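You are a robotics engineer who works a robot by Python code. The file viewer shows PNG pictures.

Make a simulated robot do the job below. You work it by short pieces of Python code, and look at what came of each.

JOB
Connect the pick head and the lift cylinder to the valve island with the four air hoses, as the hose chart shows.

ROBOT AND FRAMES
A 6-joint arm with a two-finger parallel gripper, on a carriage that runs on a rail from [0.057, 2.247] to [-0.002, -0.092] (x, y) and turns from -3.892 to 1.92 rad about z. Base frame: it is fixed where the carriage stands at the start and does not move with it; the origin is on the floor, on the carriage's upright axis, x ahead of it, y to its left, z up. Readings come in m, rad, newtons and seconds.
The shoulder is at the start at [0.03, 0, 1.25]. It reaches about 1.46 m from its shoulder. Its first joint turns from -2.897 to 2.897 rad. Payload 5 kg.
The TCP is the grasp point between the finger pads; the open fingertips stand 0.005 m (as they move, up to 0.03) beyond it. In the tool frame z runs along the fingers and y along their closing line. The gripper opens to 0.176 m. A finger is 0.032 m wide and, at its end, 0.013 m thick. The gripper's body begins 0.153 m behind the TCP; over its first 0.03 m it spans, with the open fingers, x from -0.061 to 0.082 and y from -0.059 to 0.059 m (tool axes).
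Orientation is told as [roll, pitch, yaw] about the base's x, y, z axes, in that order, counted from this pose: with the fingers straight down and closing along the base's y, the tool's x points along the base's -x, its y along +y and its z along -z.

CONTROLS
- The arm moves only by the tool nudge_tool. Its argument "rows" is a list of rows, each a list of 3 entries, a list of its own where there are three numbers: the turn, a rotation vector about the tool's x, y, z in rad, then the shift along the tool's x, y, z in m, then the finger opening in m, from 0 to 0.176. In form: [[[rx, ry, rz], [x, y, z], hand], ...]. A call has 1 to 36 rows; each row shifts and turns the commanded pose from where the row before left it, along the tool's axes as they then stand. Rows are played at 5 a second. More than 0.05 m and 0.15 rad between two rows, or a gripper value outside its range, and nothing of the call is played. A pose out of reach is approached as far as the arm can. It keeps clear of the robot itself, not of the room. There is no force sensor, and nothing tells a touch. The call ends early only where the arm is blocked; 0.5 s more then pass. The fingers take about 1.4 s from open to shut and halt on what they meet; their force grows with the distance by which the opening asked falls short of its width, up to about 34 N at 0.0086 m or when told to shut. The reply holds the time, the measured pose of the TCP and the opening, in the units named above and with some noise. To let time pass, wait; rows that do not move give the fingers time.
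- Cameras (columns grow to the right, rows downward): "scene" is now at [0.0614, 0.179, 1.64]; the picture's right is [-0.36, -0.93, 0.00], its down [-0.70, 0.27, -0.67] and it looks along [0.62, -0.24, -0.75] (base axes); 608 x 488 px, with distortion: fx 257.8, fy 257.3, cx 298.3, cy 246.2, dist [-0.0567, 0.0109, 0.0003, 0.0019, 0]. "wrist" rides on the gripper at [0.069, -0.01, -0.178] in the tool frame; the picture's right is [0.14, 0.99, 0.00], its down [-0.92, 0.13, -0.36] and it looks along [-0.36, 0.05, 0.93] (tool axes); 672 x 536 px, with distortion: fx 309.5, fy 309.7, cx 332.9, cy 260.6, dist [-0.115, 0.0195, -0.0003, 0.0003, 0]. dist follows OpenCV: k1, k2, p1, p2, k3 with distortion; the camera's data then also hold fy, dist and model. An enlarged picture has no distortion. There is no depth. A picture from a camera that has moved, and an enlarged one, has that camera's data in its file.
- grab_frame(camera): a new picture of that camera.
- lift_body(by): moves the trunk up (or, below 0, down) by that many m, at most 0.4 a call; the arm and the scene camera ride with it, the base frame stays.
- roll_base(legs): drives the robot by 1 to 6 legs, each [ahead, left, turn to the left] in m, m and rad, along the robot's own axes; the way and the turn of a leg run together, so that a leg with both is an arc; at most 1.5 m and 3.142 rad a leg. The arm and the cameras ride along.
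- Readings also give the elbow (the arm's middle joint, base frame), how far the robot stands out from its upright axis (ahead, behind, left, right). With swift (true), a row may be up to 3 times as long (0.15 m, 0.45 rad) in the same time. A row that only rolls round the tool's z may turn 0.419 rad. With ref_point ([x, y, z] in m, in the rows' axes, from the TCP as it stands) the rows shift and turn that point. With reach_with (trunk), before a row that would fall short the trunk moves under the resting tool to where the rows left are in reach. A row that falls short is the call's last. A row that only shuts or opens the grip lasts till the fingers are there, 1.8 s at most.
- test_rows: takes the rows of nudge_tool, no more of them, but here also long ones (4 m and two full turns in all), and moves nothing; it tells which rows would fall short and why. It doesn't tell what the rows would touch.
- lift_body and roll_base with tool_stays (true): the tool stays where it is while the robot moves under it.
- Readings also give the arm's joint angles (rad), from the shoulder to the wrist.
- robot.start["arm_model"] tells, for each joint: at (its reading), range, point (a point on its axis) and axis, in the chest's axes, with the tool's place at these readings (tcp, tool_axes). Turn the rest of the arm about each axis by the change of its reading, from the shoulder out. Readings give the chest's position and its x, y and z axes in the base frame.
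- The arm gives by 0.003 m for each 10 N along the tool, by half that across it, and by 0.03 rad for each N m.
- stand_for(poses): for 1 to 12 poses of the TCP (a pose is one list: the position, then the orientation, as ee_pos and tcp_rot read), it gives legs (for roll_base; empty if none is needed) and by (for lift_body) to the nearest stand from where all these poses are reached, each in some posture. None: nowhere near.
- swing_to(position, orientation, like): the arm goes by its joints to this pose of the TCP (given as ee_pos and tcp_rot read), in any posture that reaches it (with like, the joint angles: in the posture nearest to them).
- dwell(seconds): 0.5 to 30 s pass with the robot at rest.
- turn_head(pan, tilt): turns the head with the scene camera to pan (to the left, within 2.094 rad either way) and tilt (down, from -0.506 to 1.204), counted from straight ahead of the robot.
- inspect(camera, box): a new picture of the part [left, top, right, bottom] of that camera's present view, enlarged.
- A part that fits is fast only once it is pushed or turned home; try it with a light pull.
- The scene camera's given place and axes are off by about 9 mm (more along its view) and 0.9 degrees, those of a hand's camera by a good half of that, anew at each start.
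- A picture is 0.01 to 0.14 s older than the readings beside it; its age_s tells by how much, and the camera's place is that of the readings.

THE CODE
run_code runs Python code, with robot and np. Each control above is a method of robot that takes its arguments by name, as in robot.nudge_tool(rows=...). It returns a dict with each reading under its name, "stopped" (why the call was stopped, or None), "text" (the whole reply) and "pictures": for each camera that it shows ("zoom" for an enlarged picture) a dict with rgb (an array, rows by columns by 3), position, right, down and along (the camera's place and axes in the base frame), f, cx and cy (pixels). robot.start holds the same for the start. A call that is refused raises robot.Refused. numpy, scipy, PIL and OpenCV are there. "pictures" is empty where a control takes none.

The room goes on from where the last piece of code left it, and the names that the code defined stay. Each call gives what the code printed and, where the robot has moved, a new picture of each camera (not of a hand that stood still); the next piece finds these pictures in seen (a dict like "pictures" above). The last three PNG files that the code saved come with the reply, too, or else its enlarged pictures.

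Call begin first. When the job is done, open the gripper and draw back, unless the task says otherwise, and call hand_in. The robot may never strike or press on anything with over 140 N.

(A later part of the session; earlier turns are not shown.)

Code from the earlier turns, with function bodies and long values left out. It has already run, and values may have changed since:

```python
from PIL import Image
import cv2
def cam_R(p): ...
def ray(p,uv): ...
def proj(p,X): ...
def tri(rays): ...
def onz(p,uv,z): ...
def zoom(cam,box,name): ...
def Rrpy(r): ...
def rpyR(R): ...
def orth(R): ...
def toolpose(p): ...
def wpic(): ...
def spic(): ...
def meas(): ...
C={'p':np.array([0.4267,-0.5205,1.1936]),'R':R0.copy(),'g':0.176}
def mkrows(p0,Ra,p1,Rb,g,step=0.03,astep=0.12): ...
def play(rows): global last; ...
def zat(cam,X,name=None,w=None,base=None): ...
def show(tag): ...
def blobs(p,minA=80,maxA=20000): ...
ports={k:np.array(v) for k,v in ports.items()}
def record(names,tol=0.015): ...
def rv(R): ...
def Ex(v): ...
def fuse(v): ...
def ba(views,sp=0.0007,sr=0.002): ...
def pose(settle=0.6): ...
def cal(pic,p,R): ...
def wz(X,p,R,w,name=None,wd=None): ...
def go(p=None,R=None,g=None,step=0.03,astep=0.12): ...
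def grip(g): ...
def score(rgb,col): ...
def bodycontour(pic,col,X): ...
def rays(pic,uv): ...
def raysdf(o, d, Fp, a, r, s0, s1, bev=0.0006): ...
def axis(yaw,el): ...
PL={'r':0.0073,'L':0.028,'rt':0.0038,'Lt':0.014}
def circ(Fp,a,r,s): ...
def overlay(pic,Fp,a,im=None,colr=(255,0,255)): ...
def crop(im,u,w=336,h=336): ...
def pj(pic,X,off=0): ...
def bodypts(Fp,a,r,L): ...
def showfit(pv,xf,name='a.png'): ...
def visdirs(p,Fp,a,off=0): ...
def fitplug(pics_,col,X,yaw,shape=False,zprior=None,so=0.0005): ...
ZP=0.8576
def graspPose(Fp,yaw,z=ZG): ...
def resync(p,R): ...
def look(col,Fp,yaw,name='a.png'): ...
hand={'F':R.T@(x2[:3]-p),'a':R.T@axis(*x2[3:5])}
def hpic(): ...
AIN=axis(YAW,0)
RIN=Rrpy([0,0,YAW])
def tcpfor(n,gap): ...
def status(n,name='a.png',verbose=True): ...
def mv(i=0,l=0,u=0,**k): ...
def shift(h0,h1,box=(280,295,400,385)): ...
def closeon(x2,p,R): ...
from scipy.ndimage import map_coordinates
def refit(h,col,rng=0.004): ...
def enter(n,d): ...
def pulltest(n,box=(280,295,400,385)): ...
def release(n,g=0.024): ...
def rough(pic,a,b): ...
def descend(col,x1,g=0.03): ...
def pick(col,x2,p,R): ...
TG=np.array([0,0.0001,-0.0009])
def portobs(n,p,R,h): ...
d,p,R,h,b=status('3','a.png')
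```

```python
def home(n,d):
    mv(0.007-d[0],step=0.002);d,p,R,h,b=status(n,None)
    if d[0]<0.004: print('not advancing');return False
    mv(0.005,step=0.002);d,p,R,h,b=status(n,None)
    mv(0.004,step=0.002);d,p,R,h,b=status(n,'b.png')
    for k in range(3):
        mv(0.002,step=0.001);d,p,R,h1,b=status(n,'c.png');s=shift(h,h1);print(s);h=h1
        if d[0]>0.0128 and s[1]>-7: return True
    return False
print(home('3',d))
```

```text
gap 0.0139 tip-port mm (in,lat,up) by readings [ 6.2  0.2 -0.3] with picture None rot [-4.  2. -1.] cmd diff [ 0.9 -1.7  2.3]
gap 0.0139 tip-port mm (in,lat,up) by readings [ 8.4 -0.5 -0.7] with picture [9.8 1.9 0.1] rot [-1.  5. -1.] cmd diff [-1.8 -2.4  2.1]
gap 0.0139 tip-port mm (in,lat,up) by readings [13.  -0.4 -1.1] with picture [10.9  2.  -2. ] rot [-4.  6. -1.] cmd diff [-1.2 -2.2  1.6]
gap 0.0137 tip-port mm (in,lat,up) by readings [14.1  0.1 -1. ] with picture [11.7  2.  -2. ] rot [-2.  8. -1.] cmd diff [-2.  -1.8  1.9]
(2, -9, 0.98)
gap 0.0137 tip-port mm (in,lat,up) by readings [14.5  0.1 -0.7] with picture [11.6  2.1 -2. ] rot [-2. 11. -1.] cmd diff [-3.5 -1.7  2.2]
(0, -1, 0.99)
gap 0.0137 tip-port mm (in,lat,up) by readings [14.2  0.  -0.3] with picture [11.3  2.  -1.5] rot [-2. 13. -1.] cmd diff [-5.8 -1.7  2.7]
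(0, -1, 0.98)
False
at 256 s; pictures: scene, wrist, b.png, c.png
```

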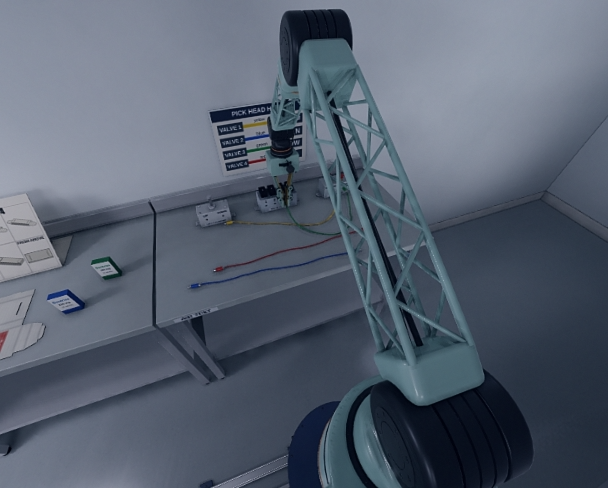

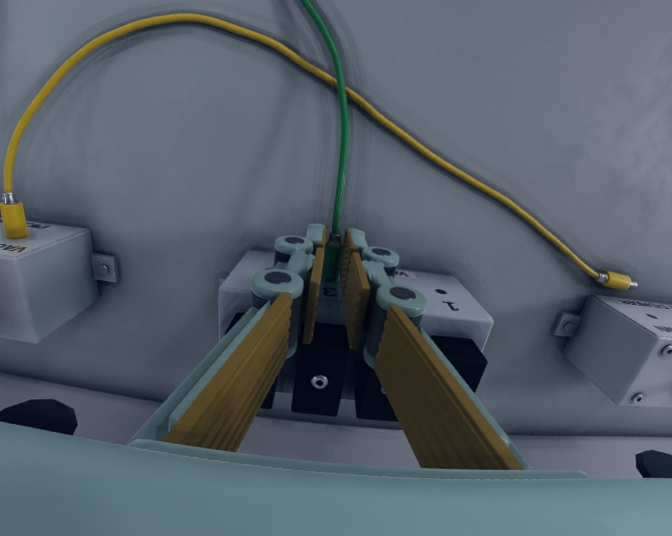

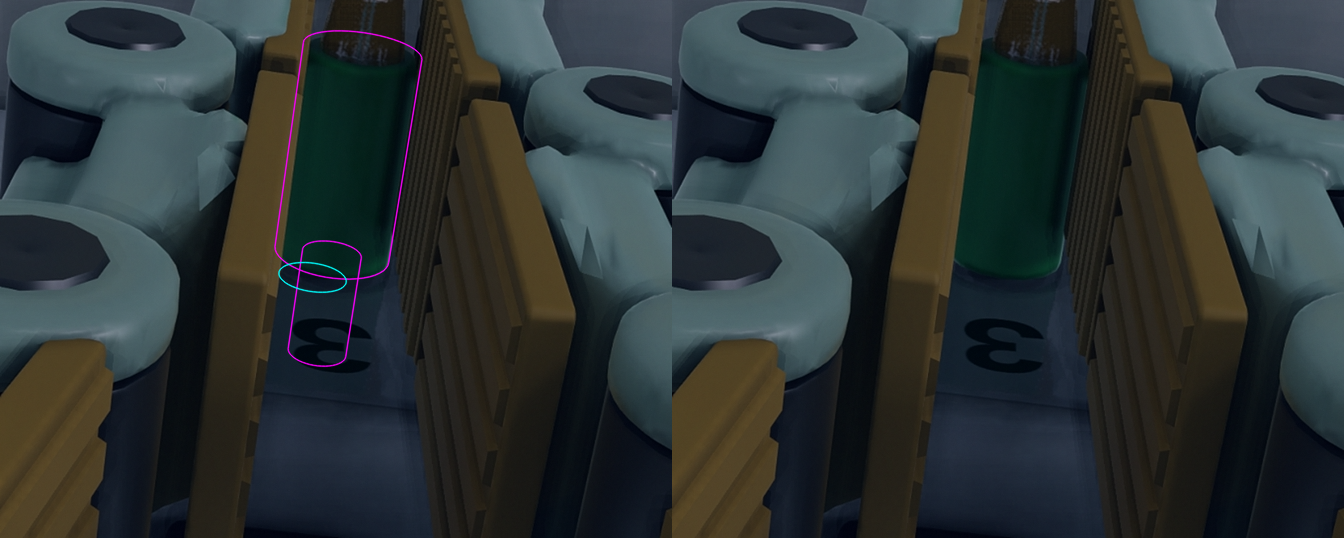

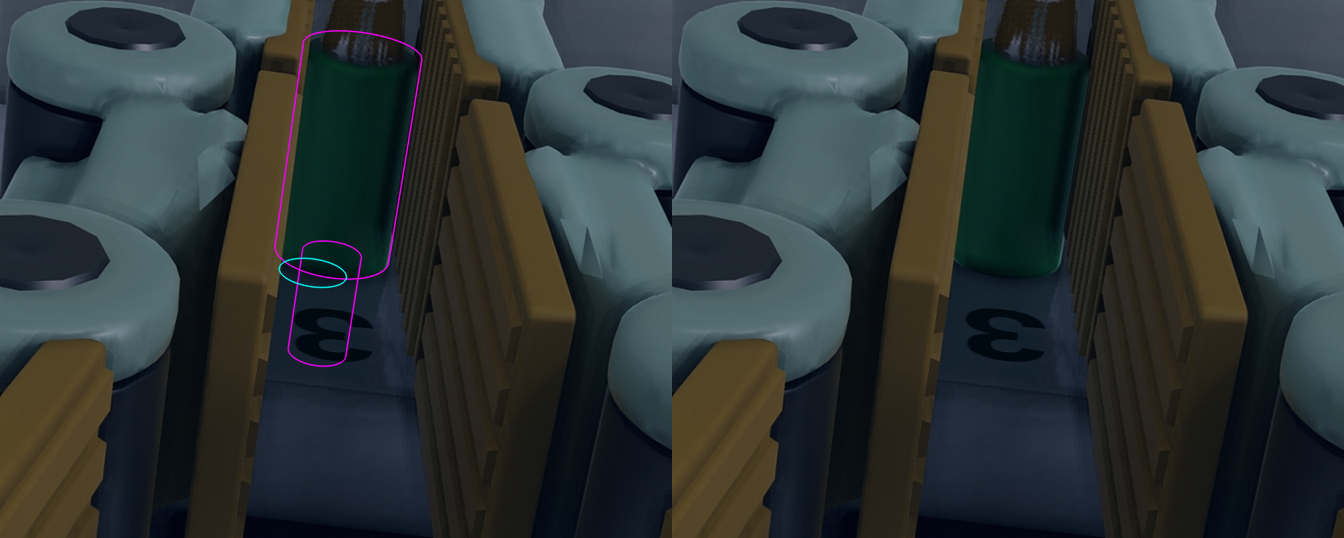

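```python
_portobs=portobs
def portobs(n,p,R,h):
    tip=p+R@(hand['F']+hand['a']*PL['Lt'])
    if (tip-ports[n])@AIN>0.0012: return None,None
    return _portobs(n,p,R,h)
def pulltest(n,box=(280,295,400,385),push=0.0015):
    d,p,R,href,b=status(n,None,False)
    mv(push,step=0.001);d,p,R,h,b=status(n,None);s1=shift(href,h,box);print('push',s1)
    lag=(C['p']-p)@AIN
    mv(-lag-0.0035,step=0.002);d,p,R,h2,b=status(n,'a.png');s2=shift(h,h2,box);print('pull',s2)
    mv(0.0035,step=0.0015);d,p,R,h3,b=status(n,None);print('back',shift(h,h3,box))
    return abs(s1[1])<=2 and s2[1]<=6
if pulltest('3',push=0):
    release('3')
    go([0.80,-0.05,1.08],RIN,g=0.176)
    p,R,w,r=pose();top=cal(w,p,R)
```

```text
gap 0.0137 tip-port mm (in,lat,up) by readings [14.2  0.1 -0.3] with picture None rot [-2. 13. -2.] cmd diff [-5.8 -1.7  2.7]
push (0, 0, 1.0)
gap 0.0137 tip-port mm (in,lat,up) by readings [13.8  0.6 -1.3] with picture None rot [-3. -2.  0.] cmd diff [ 2.7 -1.4  1.2]
pull (0, 4, 0.97)
gap 0.0137 tip-port mm (in,lat,up) by readings [13.8  0.6 -0.3] with picture None rot [-3.  2. -2.] cmd diff [-0.7 -1.3  2.4]
back (0, 3, 0.98)
at 267 s; pictures: scene, wrist, a.png, b.png
```

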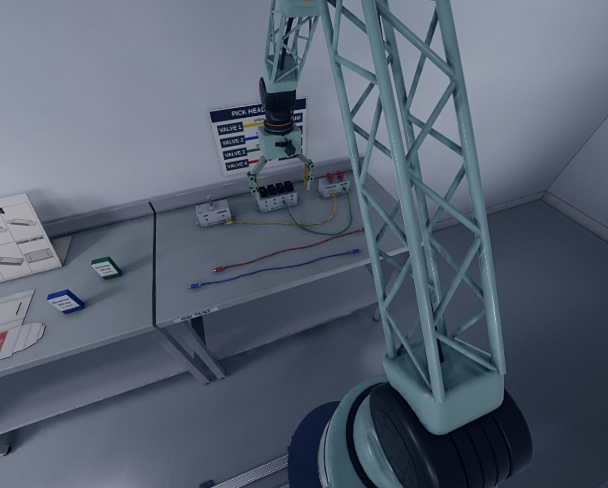

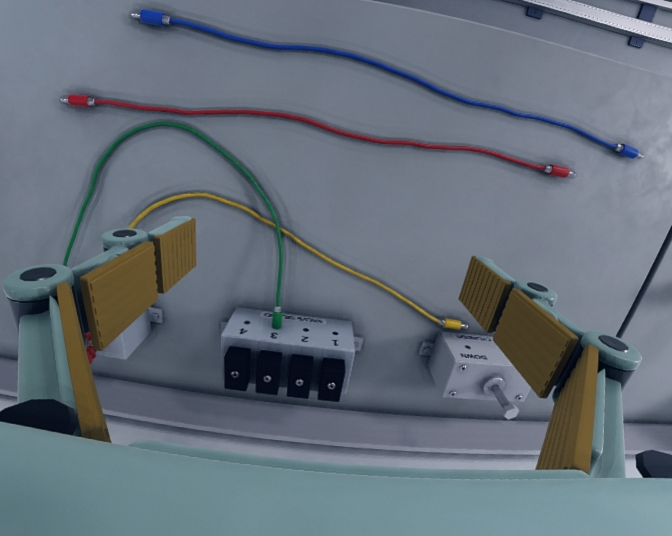

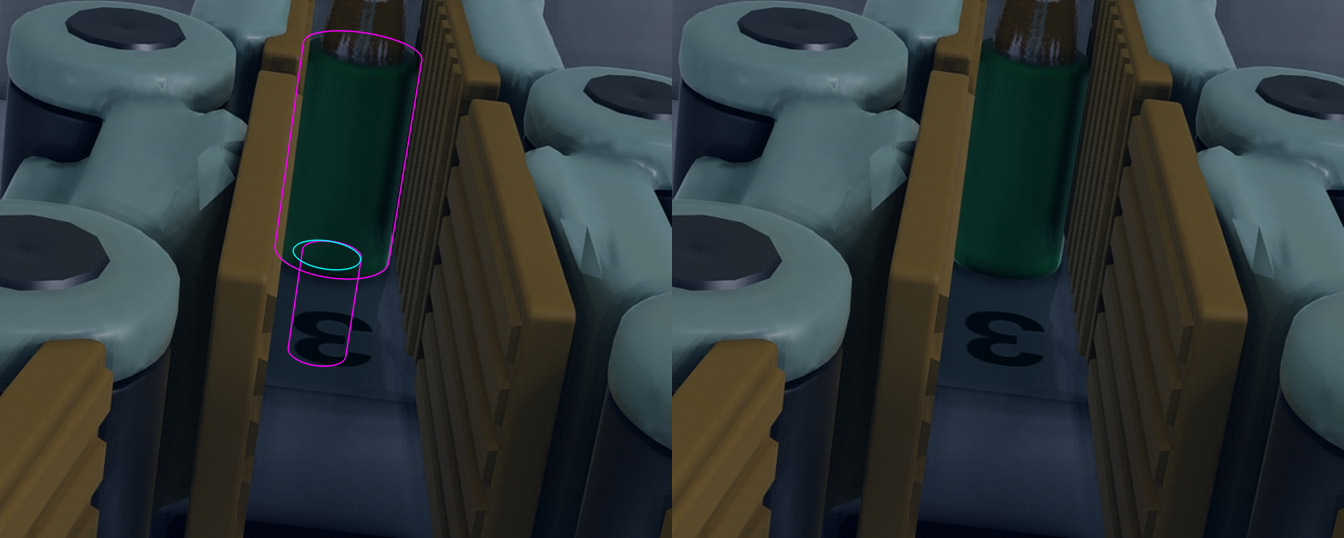

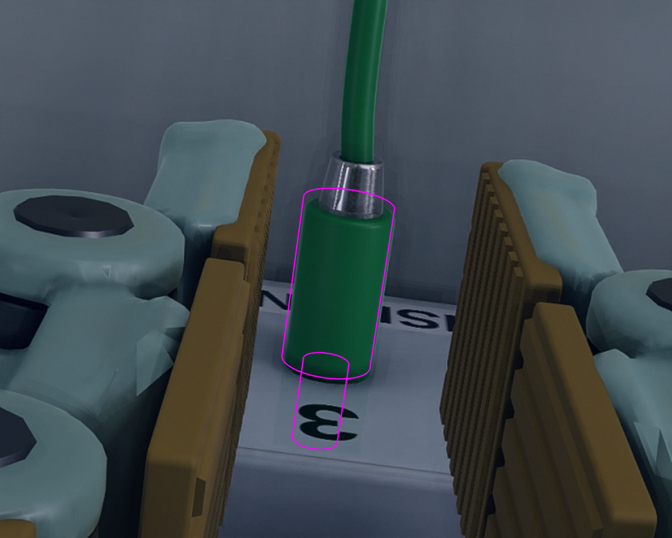

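```python
for uv in [(436,320),(425,313),(410,302),(390,289)]: print(onz(top,uv,0.855))
go([0.88,0.05,1.03],Rrpy([0,0,0.6]),g=0.022)
go([0.945,0.095,0.99],Rrpy([0,0,1.08]),step=0.02)
p,R,w,r=pose();top=cal(w,p,R)
z=wz([0.95,0.11,0.855],p,R,w,'a.png',wd=160)
```

```text
[0.9696 0.1332 0.855 ]
[0.959  0.1128 0.855 ]
[0.9427 0.0854 0.855 ]
[0.9245 0.0511 0.855 ]
at 271 s; pictures: scene, wrist, a.png
```

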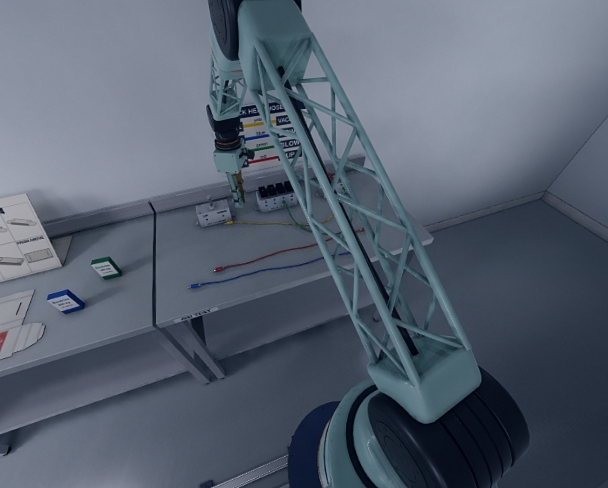

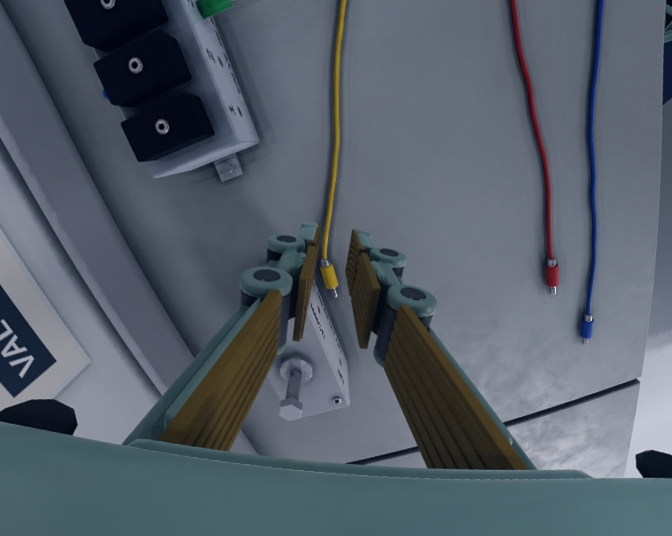

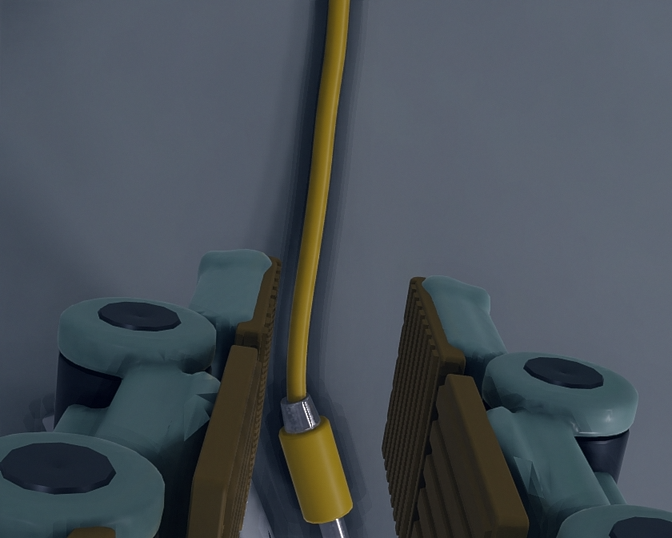

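```python
print(onz(z,(300,360),0.856),onz(z,(310,260),0.855),onz(z,(320,170),0.854))
H=onz(z,(308,275),0.855);print(H)
go([H[0],H[1],0.93],step=0.015);p,R,w,r=pose();e=p-C['p'];print(e)
go(np.array([H[0],H[1],0.884])-e,step=0.008);p,R,w,r=pose();print(p)
go(C['p']+[0,0,0.8795-p[2]],g=0.018);p,R,w,r=pose();print(p)
grip(0.010);robot.dwell(seconds=0.5)
Image.fromarray(hpic()['rgb']).save('a.png')
go(C['p']+[-0.075,0.015,0],Rrpy([0,0,1.45]),step=0.008)
p,R,w,r=pose();print(p,r['finger_gap'])
```

```text
[0.9673 0.1284 0.856 ] [0.9556 0.1043 0.855 ] [0.9453 0.0838 0.854 ]
[0.9574 0.1079 0.855 ]
[ 0.0028 -0.0008  0.0018]
[0.958  0.1056 0.8833]
[0.9579 0.1062 0.8785]
[0.883  0.1216 0.8795] 0.0101
at 280 s; pictures: scene, wrist, a.png
```

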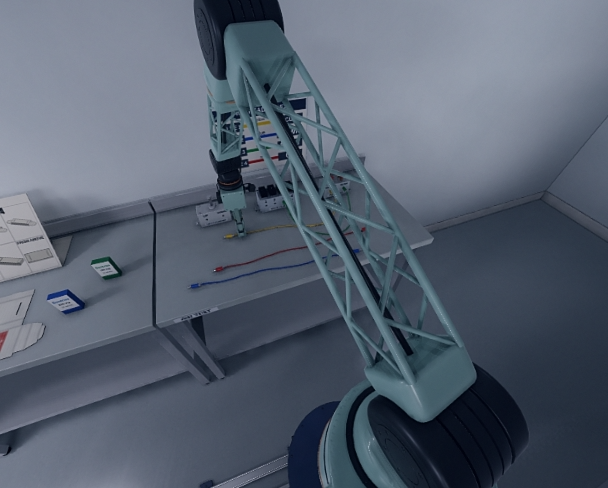

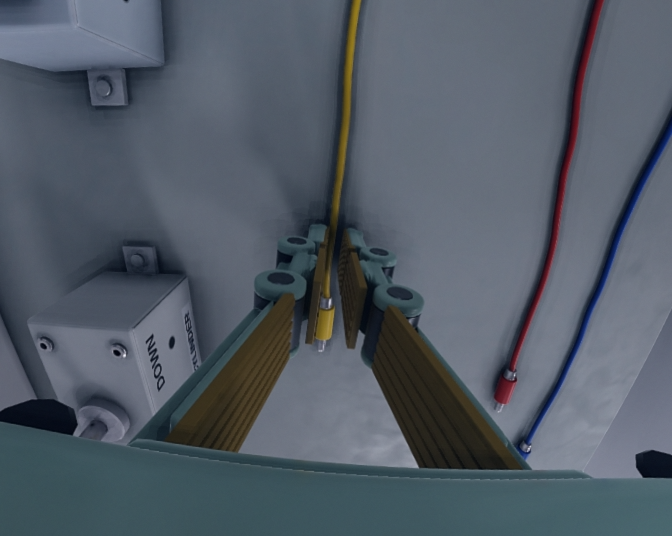

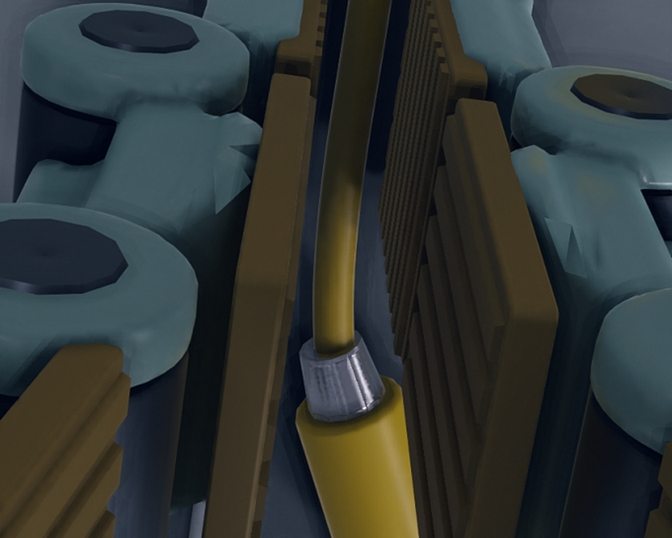

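```python
go(C['p']+[0,0,0.002],g=0.012);grip(0.03);go(C['p']+[0,0,0.02],step=0.01);go(C['p']+[0.005,0.04,0.04],step=0.015)
p,R,w,r=pose();top=cal(w,p,R)
x1,p,R,z=look('yellow',np.array([0.888,0.19,ZP]),1.45)
```

```text
Traceback (most recent call last):
  File "code49", line 4, in <module>
    x1,p,R,z=look('yellow',np.array([0.888,0.19,ZP]),1.45)
             ~~~~^^^^^^^^^^^^^^^^^^^^^^^^^^^^^^^^^^^^^^^^^
  File "code20", line 10, in look
    x=fitplug([z],col,Fp-axis(yaw,0)*0.013,yaw,zprior=ZP,so=0.0002)
  File "code19", line 12, in fitplug
    cs=[bodycontour(p,col,X) for p in pics_];n=len(pics_)
        ~~~~~~~~~~~^^^^^^^^^
  File "code17", line 14, in bodycontour
    i=1+np.argmin(np.linalg.norm(ce[1:]-u,axis=1))
        ~~~~~~~~~^^^^^^^^^^^^^^^^^^^^^^^^^^^^^^^^^
ValueError: attempt to get argmin of an empty sequence
at 285 s; pictures: scene, wrist, 834_zoom.png
```

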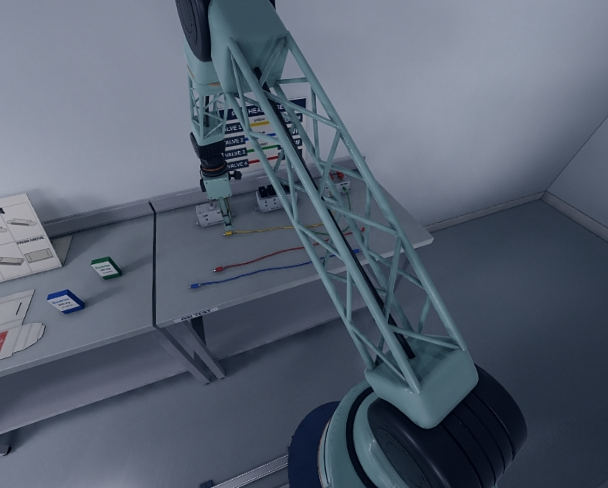

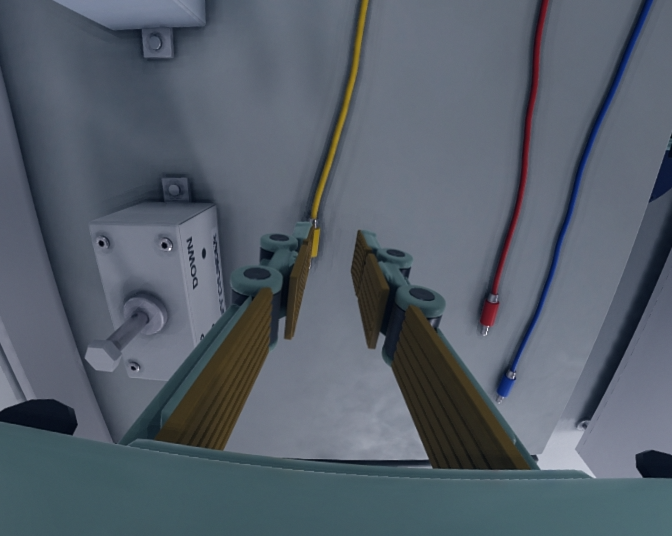

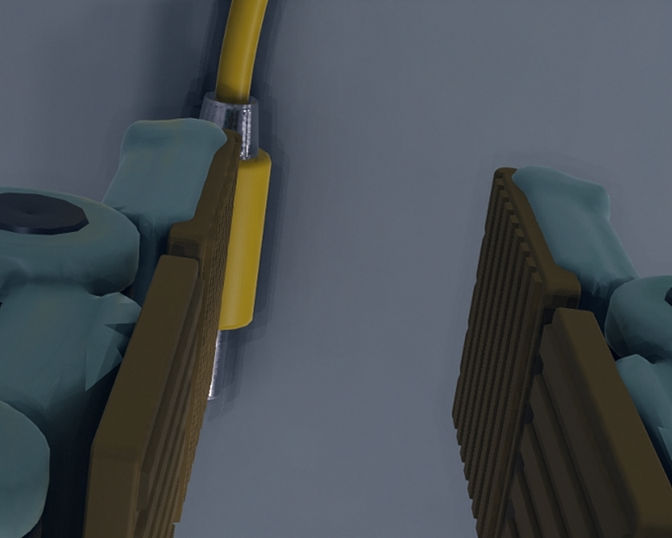

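```python
X=onz(top,(312,240),ZP);print(X)
go(C['p']+[0.014,-0.002,0])
x1,p,R,z=look('yellow',X+axis(1.48,0)*0.013,1.48)
assert x1[0]<0.93
x2,p,R=descend('yellow',x1)
pick('yellow',x2,p,R)
```

```text
[0.905  0.1752 0.8576]
front [0.9087 0.189  0.8575] yaw 1.457 el -0.001 r,L [0.007  0.0261] rms px 0.29029715554007157
tool [0.9008 0.1619 0.9414] cmd diff [2.1 0.2 1. ] plug in tool [-27.9  -4.4  83.9] [-0.9999  0.0117  0.0004]
front [0.9084 0.1892 0.8575] yaw 1.452 el -0.001 r,L [0.007  0.0261] rms px 0.2578726363846412
tool [0.9091 0.1671 0.9064] cmd diff [3.  0.1 1.4] plug in tool [-21.8   3.4  48.9] [-1.      0.0002  0.    ]
front [0.9077 0.1884 0.8573] yaw 1.452 el 0.000 r,L [0.007  0.0261] rms px 0.3147257895855403
tool [0.9058 0.1657 0.8867] cmd diff [ 3.  -1.6  3. ] plug in tool [-22.8   0.9  29.4] [-1.      0.0005 -0.0009]
front [0.909  0.1901 0.857 ] yaw 1.456 el -0.005 r,L [0.007  0.0261] rms px 0.3874189148130313
tool [0.9071 0.1673 0.8796] cmd diff [ 5.1 -0.8  2.5] plug in tool [-22.8   0.8  22.7] [-1.      0.0045  0.0042]
closed [0.9071 0.1673 0.8795] 0.0138
hand [-0.0225  0.0004  0.022 ]
refit dx mm 0.25 (0.26)
refit dx mm -0.00 (0.25)
at 296 s; pictures: scene, wrist, b.png, a.png
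```

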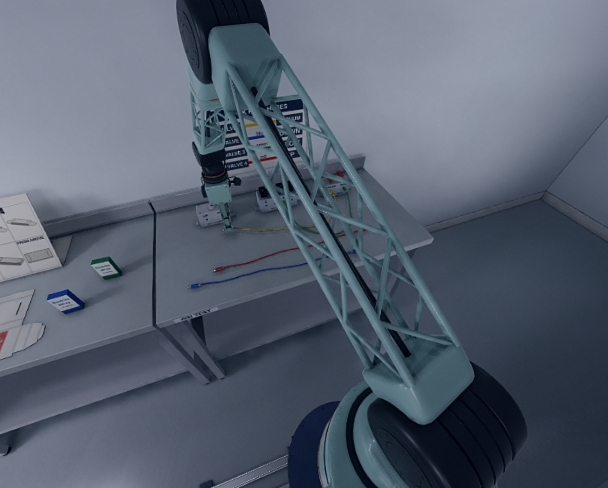

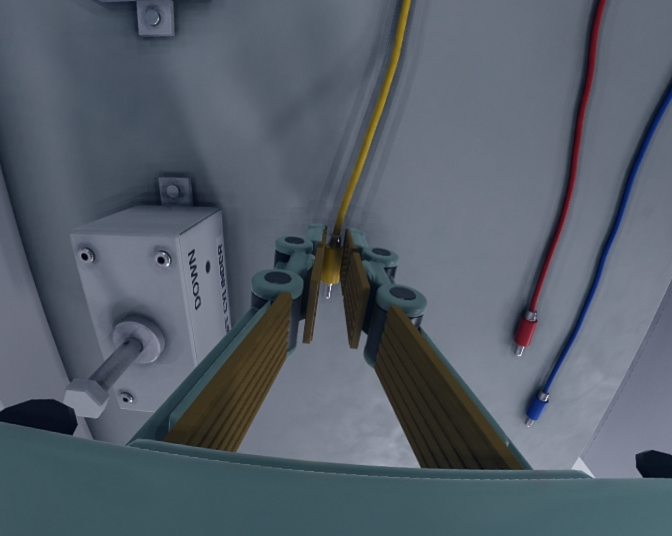

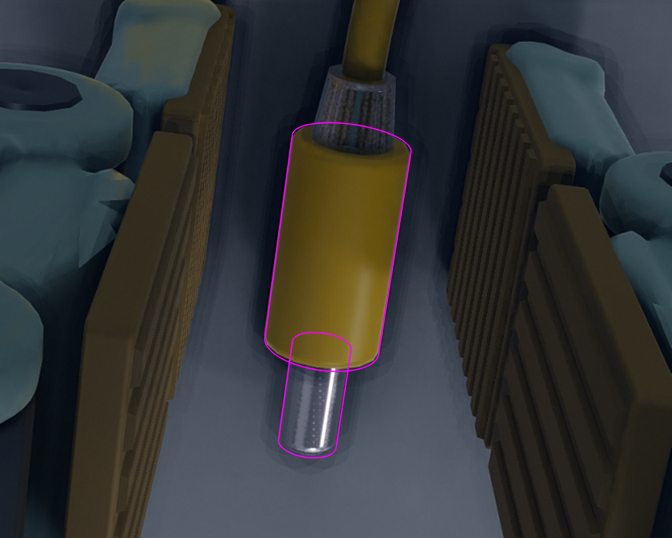

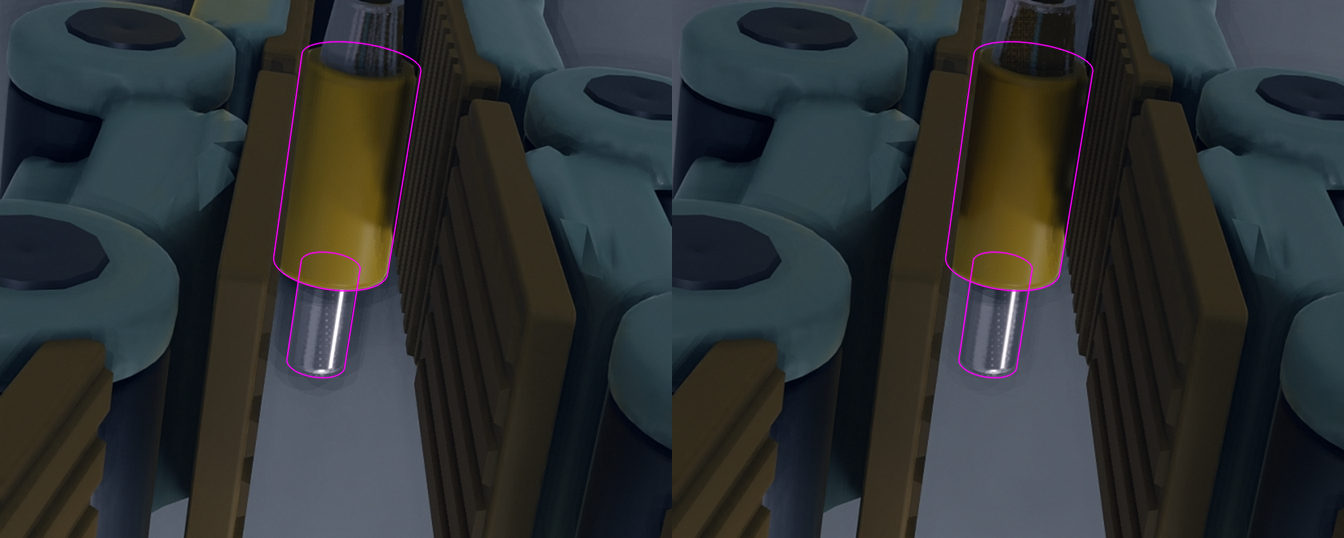

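```python
def front(n,col):
    p,R,w,r=pose();go(C['p']+tcpfor(n,0.012)+[0,0,TG[2]]-p,step=0.008)
    d,p,R,h,b=status(n);refit(h,col)
    mv(-0.006-d[0],TG[1]-d[1],TG[2]-d[2],step=0.003)
    d,p,R,h,b=status(n)
    mv(-0.002-d[0],0.8*(TG[1]-d[1]),0.8*(TG[2]-d[2]),step=0.002)
    for k in range(5):
        d,p,R,h,b=status(n,'a.png')
        if b is not None and np.hypot(d[1]-TG[1],d[2]-TG[2])<0.0007: return d,True
        if d[0]>0.0012: return d,False
        mv(min(0,-0.0012-d[0]),0.9*(TG[1]-d[1]),0.9*(TG[2]-d[2]))
    return status(n,'a.png')[0],False
def enter(n,d):
    mv(0.003-d[0],step=0.002)
    return status(n,'b.png')[0]
TG=np.array([0,0.0001,-0.0007])
go([0.895,0.10,0.915],Rrpy([0,0,0.9]),step=0.012,astep=0.08)
go([0.89,0.02,0.915],Rrpy([0,0,0.3]),step=0.012,astep=0.08)
go(tcpfor('1',0.033),RIN,step=0.012,astep=0.08)
d,ok=front('1','yellow')
if ok: d=enter('1',d)
```

```text
gap 0.0138 tip-port mm (in,lat,up) by readings [-12.   -0.3  -0.6] with picture [-12.2  -0.3  -0.7] rot [-4. -3.  1.] cmd diff [ 2.5 -1.6  1.9]
refit dx mm 0.10 (0.27)
gap 0.0138 tip-port mm (in,lat,up) by readings [-6.3  0.2 -0.2] with picture [-6.1 -0.2 -0.1] rot [-3. -3.  1.] cmd diff [ 2.1 -1.5  2.3]
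gap 0.0138 tip-port mm (in,lat,up) by readings [-1.2  1.   0.4] with picture [-1.4  0.9  0.3] rot [-3. -3.  1.] cmd diff [ 3.1 -0.8  3.4]
gap 0.0138 tip-port mm (in,lat,up) by readings [-1.1  0.1 -1.7] with picture [-0.9 -0.3 -1.6] rot [-4. -3.  1.] cmd diff [ 3.2 -1.1  2.2]
gap 0.0138 tip-port mm (in,lat,up) by readings [-0.8  1.  -0.9] with picture [-1.2  0.9 -1.2] rot [-4. -2.  1.] cmd diff [ 4.  -0.5  2.3]
gap 0.0138 tip-port mm (in,lat,up) by readings [-1.2  0.1 -1.3] with picture [-1.4 -0.  -1.4] rot [-3. -3.  2.] cmd diff [ 3.5 -0.7  1.4]
gap 0.0138 tip-port mm (in,lat,up) by readings [-0.8  0.4  1.1] with picture [-1.2 -0.4  0.8] rot [-4. -3.  1.] cmd diff [ 3.9 -0.5  3.1]
gap 0.0138 tip-port mm (in,lat,up) by readings [-0.2 -0.3 -1.6] with picture [-0.5 -0.2 -1.7] rot [-4. -3.  1.] cmd diff [ 4.4 -1.6  1.9]
at 312 s; pictures: scene, wrist, a.png
```

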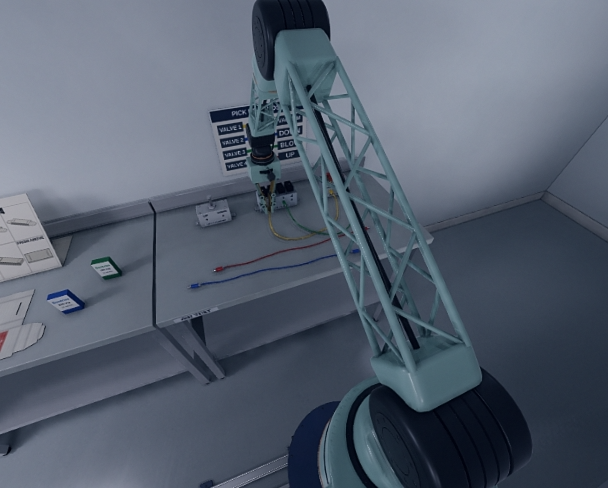

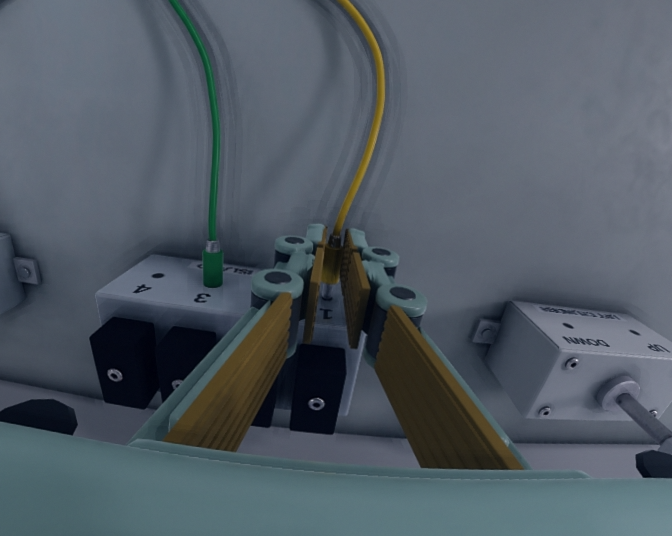

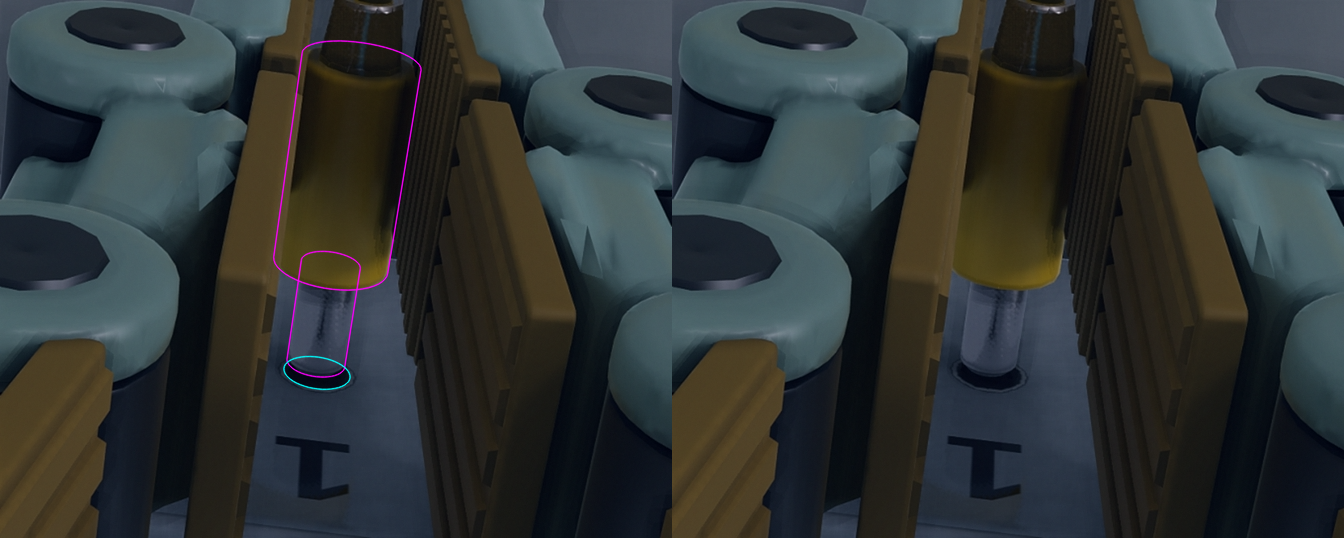

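```python
def front(n,col):
    p,R,w,r=pose();go(C['p']+tcpfor(n,0.012)+[0,0,TG[2]]-p,step=0.008)
    d,p,R,h,b=status(n);refit(h,col)
    mv(-0.006-d[0],TG[1]-d[1],0.8*(TG[2]-d[2]),step=0.003)
    d,p,R,h,b=status(n)
    mv(-0.002-d[0],0.7*(TG[1]-d[1]),0.5*(TG[2]-d[2]),step=0.002)
    for k in range(4):
        d,p,R,h,b=status(n,'a.png')
        if b is not None and abs(d[1]-TG[1])<0.0008 and abs(d[2]-TG[2])<0.0011: return d,True
        if d[0]>0.0012: return d,False
        mv(min(0,-0.0012-d[0]),0.7*(TG[1]-d[1]),0.6*(TG[2]-d[2]))
    return status(n,'a.png')[0],False
def enter(n,d):
    mv(0.003-d[0],0.5*(TG[1]-d[1]),0.5*(TG[2]-d[2]),step=0.002)
    return status(n,'b.png')[0]
d=enter('1',d)
```

```text
gap 0.0138 tip-port mm (in,lat,up) by readings [ 1.2 -0.1 -1.6] with picture None rot [-3. -2.  1.] cmd diff [ 2.4 -1.5  1.4]
at 313 s; pictures: scene, wrist, b.png
```

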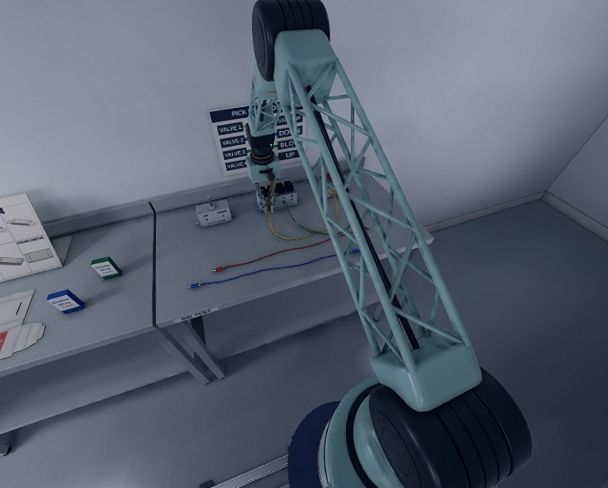

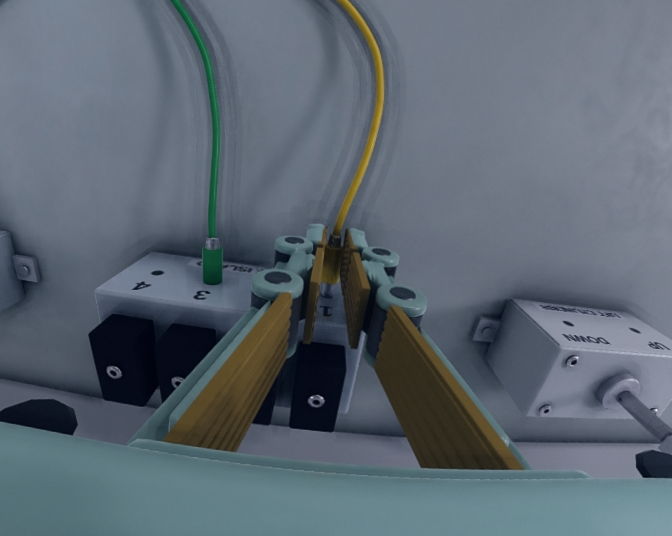

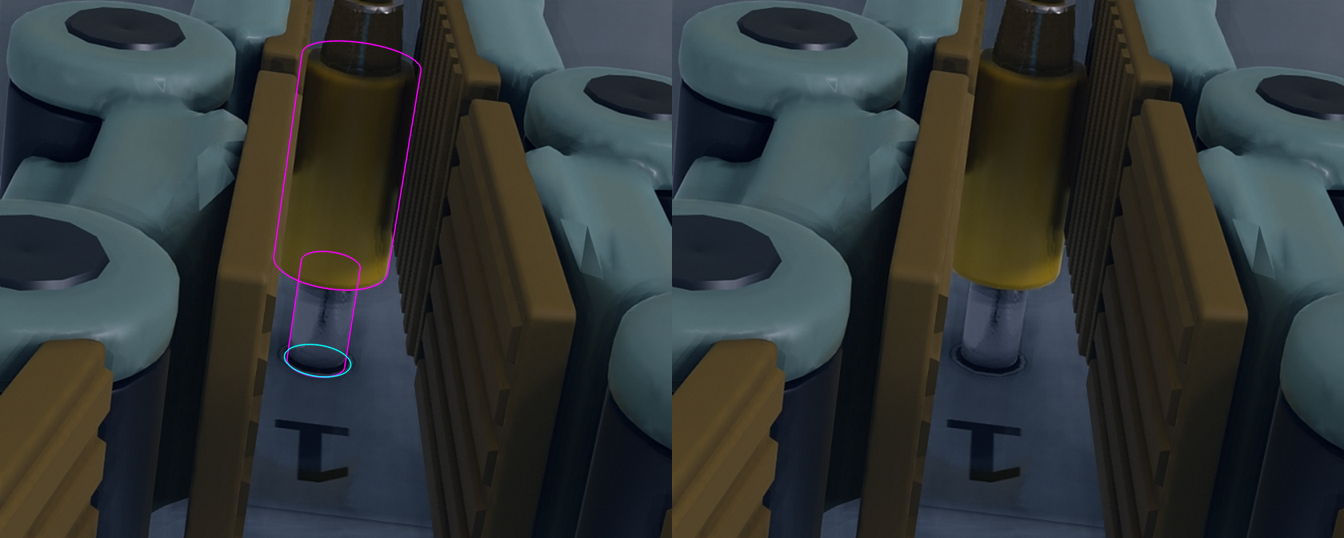

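```python
mv(0.002,0,0.0007,step=0.002);d,p,R,h,b=status('1','a.png')
ok=home('1',d);print(ok)
if ok: ok=pulltest('1',box=(280,305,400,395),push=0.001);print(ok)
```

```text
gap 0.0138 tip-port mm (in,lat,up) by readings [ 3.5 -0.1  0.4] with picture None rot [-5. -2. -1.] cmd diff [ 2.7 -1.5  2.7]
gap 0.0138 tip-port mm (in,lat,up) by readings [ 6.7  0.6 -0.3] with picture None rot [-4.  0.  1.] cmd diff [ 2.5 -0.9  2. ]
gap 0.0138 tip-port mm (in,lat,up) by readings [9.  0.  0.1] with picture None rot [-5.  3.  1.] cmd diff [-0.1 -1.4  2.6]
gap 0.0138 tip-port mm (in,lat,up) by readings [13.2  0.4  0.3] with picture None rot [-4.  5.  0.] cmd diff [ 0.1 -1.   2.8]
gap 0.0138 tip-port mm (in,lat,up) by readings [13.8  0.3  0.1] with picture None rot [-3.  6.  1.] cmd diff [-1.3 -1.1  2.7]
(0, -2, 0.99)
True
gap 0.0138 tip-port mm (in,lat,up) by readings [13.8  0.3  0.1] with picture None rot [-3.  6.  1.] cmd diff [-2.3 -1.1  2.7]
push (0, 0, 0.99)
gap 0.0138 tip-port mm (in,lat,up) by readings [13.5  0.6  0.5] with picture None rot [-2. -7.  2.] cmd diff [ 3.  -1.   2.5]
pull (0, 3, 0.98)
gap 0.0138 tip-port mm (in,lat,up) by readings [13.8  1.  -0.1] with picture None rot [ 0.  5. -1.] cmd diff [ 0.  -0.4  2.4]
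back (1, 0, 0.98)
True
at 324 s; pictures: scene, wrist, b.png, c.png, a.png
```

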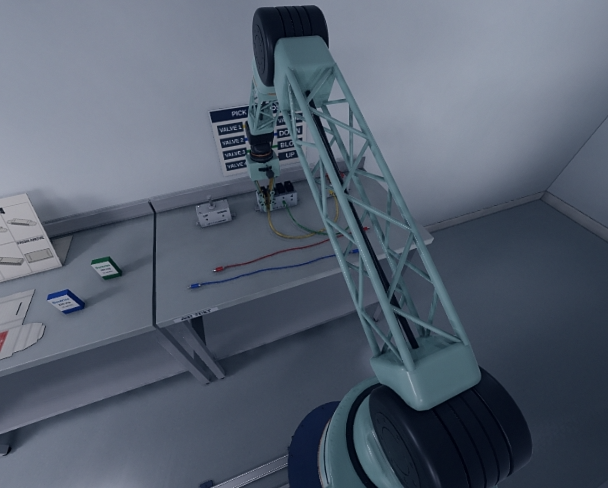

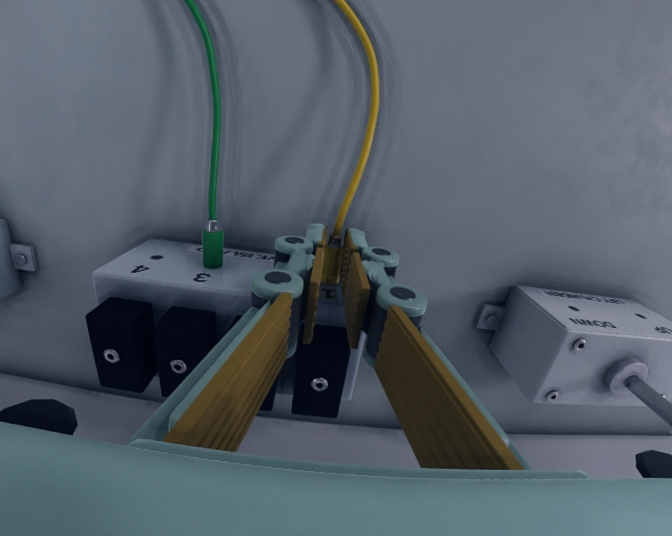

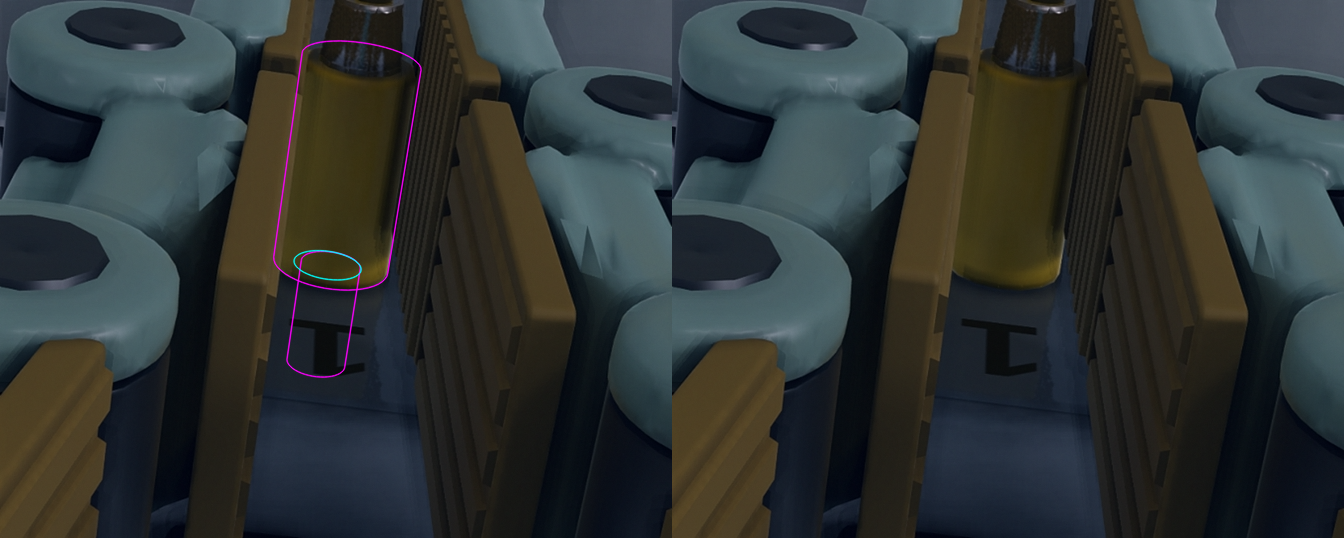

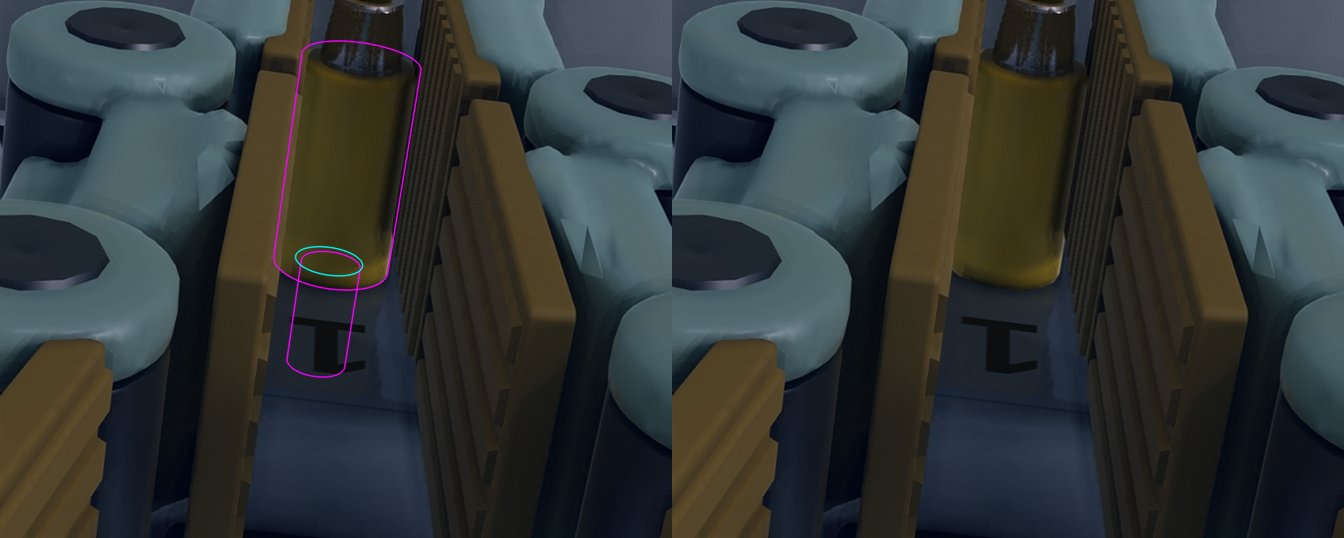

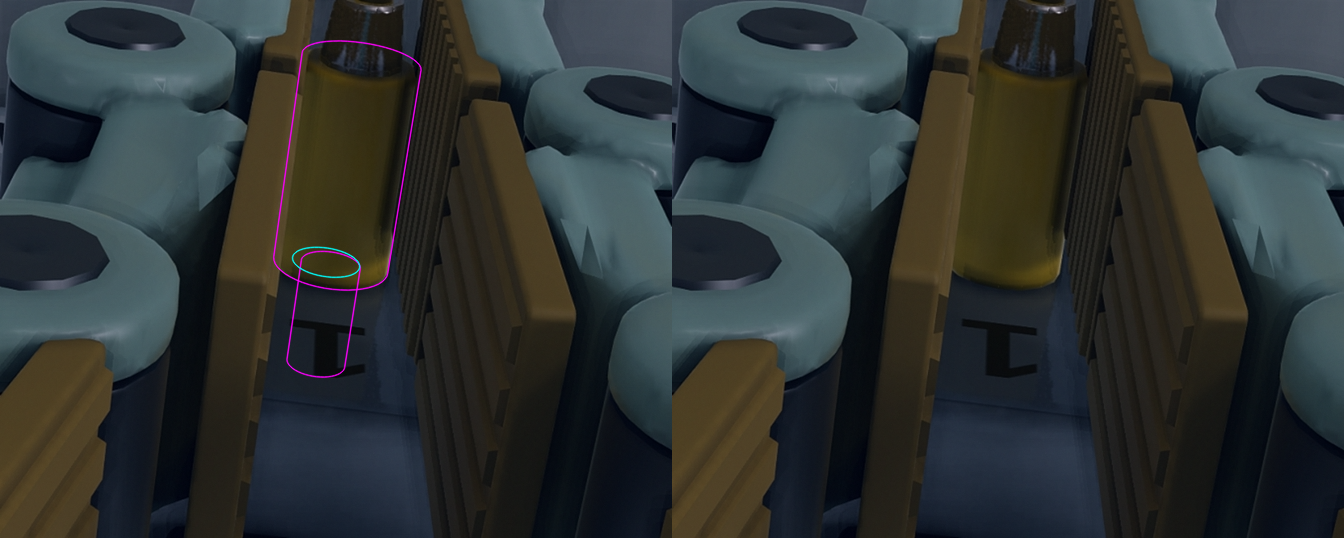

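```python
d,p,R,h0,b=status('1',None)
mv(-0.005,step=0.002);d,p,R,h,b=status('1',None);s=shift(h0,h,(280,305,400,395));print(s)
mv(0.004,step=0.002);d,p,R,h,b=status('1',None)
if s[1]<=6:
    release('1')
    go([0.74,-0.08,1.08],RIN,g=0.176)
    p,R,w,r=pose();top=cal(w,p,R);print(p-C['p'])
```

```text
gap 0.0138 tip-port mm (in,lat,up) by readings [13.8  1.  -0.1] with picture None rot [ 0.  5. -1.] cmd diff [ 0.1 -0.4  2.4]
gap 0.0138 tip-port mm (in,lat,up) by readings [14.   0.9  0.2] with picture None rot [-1. -5. -4.] cmd diff [ 5.  -0.5  2.4]
(-1, 2, 0.98)
gap 0.0138 tip-port mm (in,lat,up) by readings [14.   1.  -0.4] with picture None rot [-0.  5. -4.] cmd diff [ 1.2 -0.4  2.1]
[ 0.0021 -0.002   0.0038]
at 334 s; pictures: scene, wrist, b.png
```

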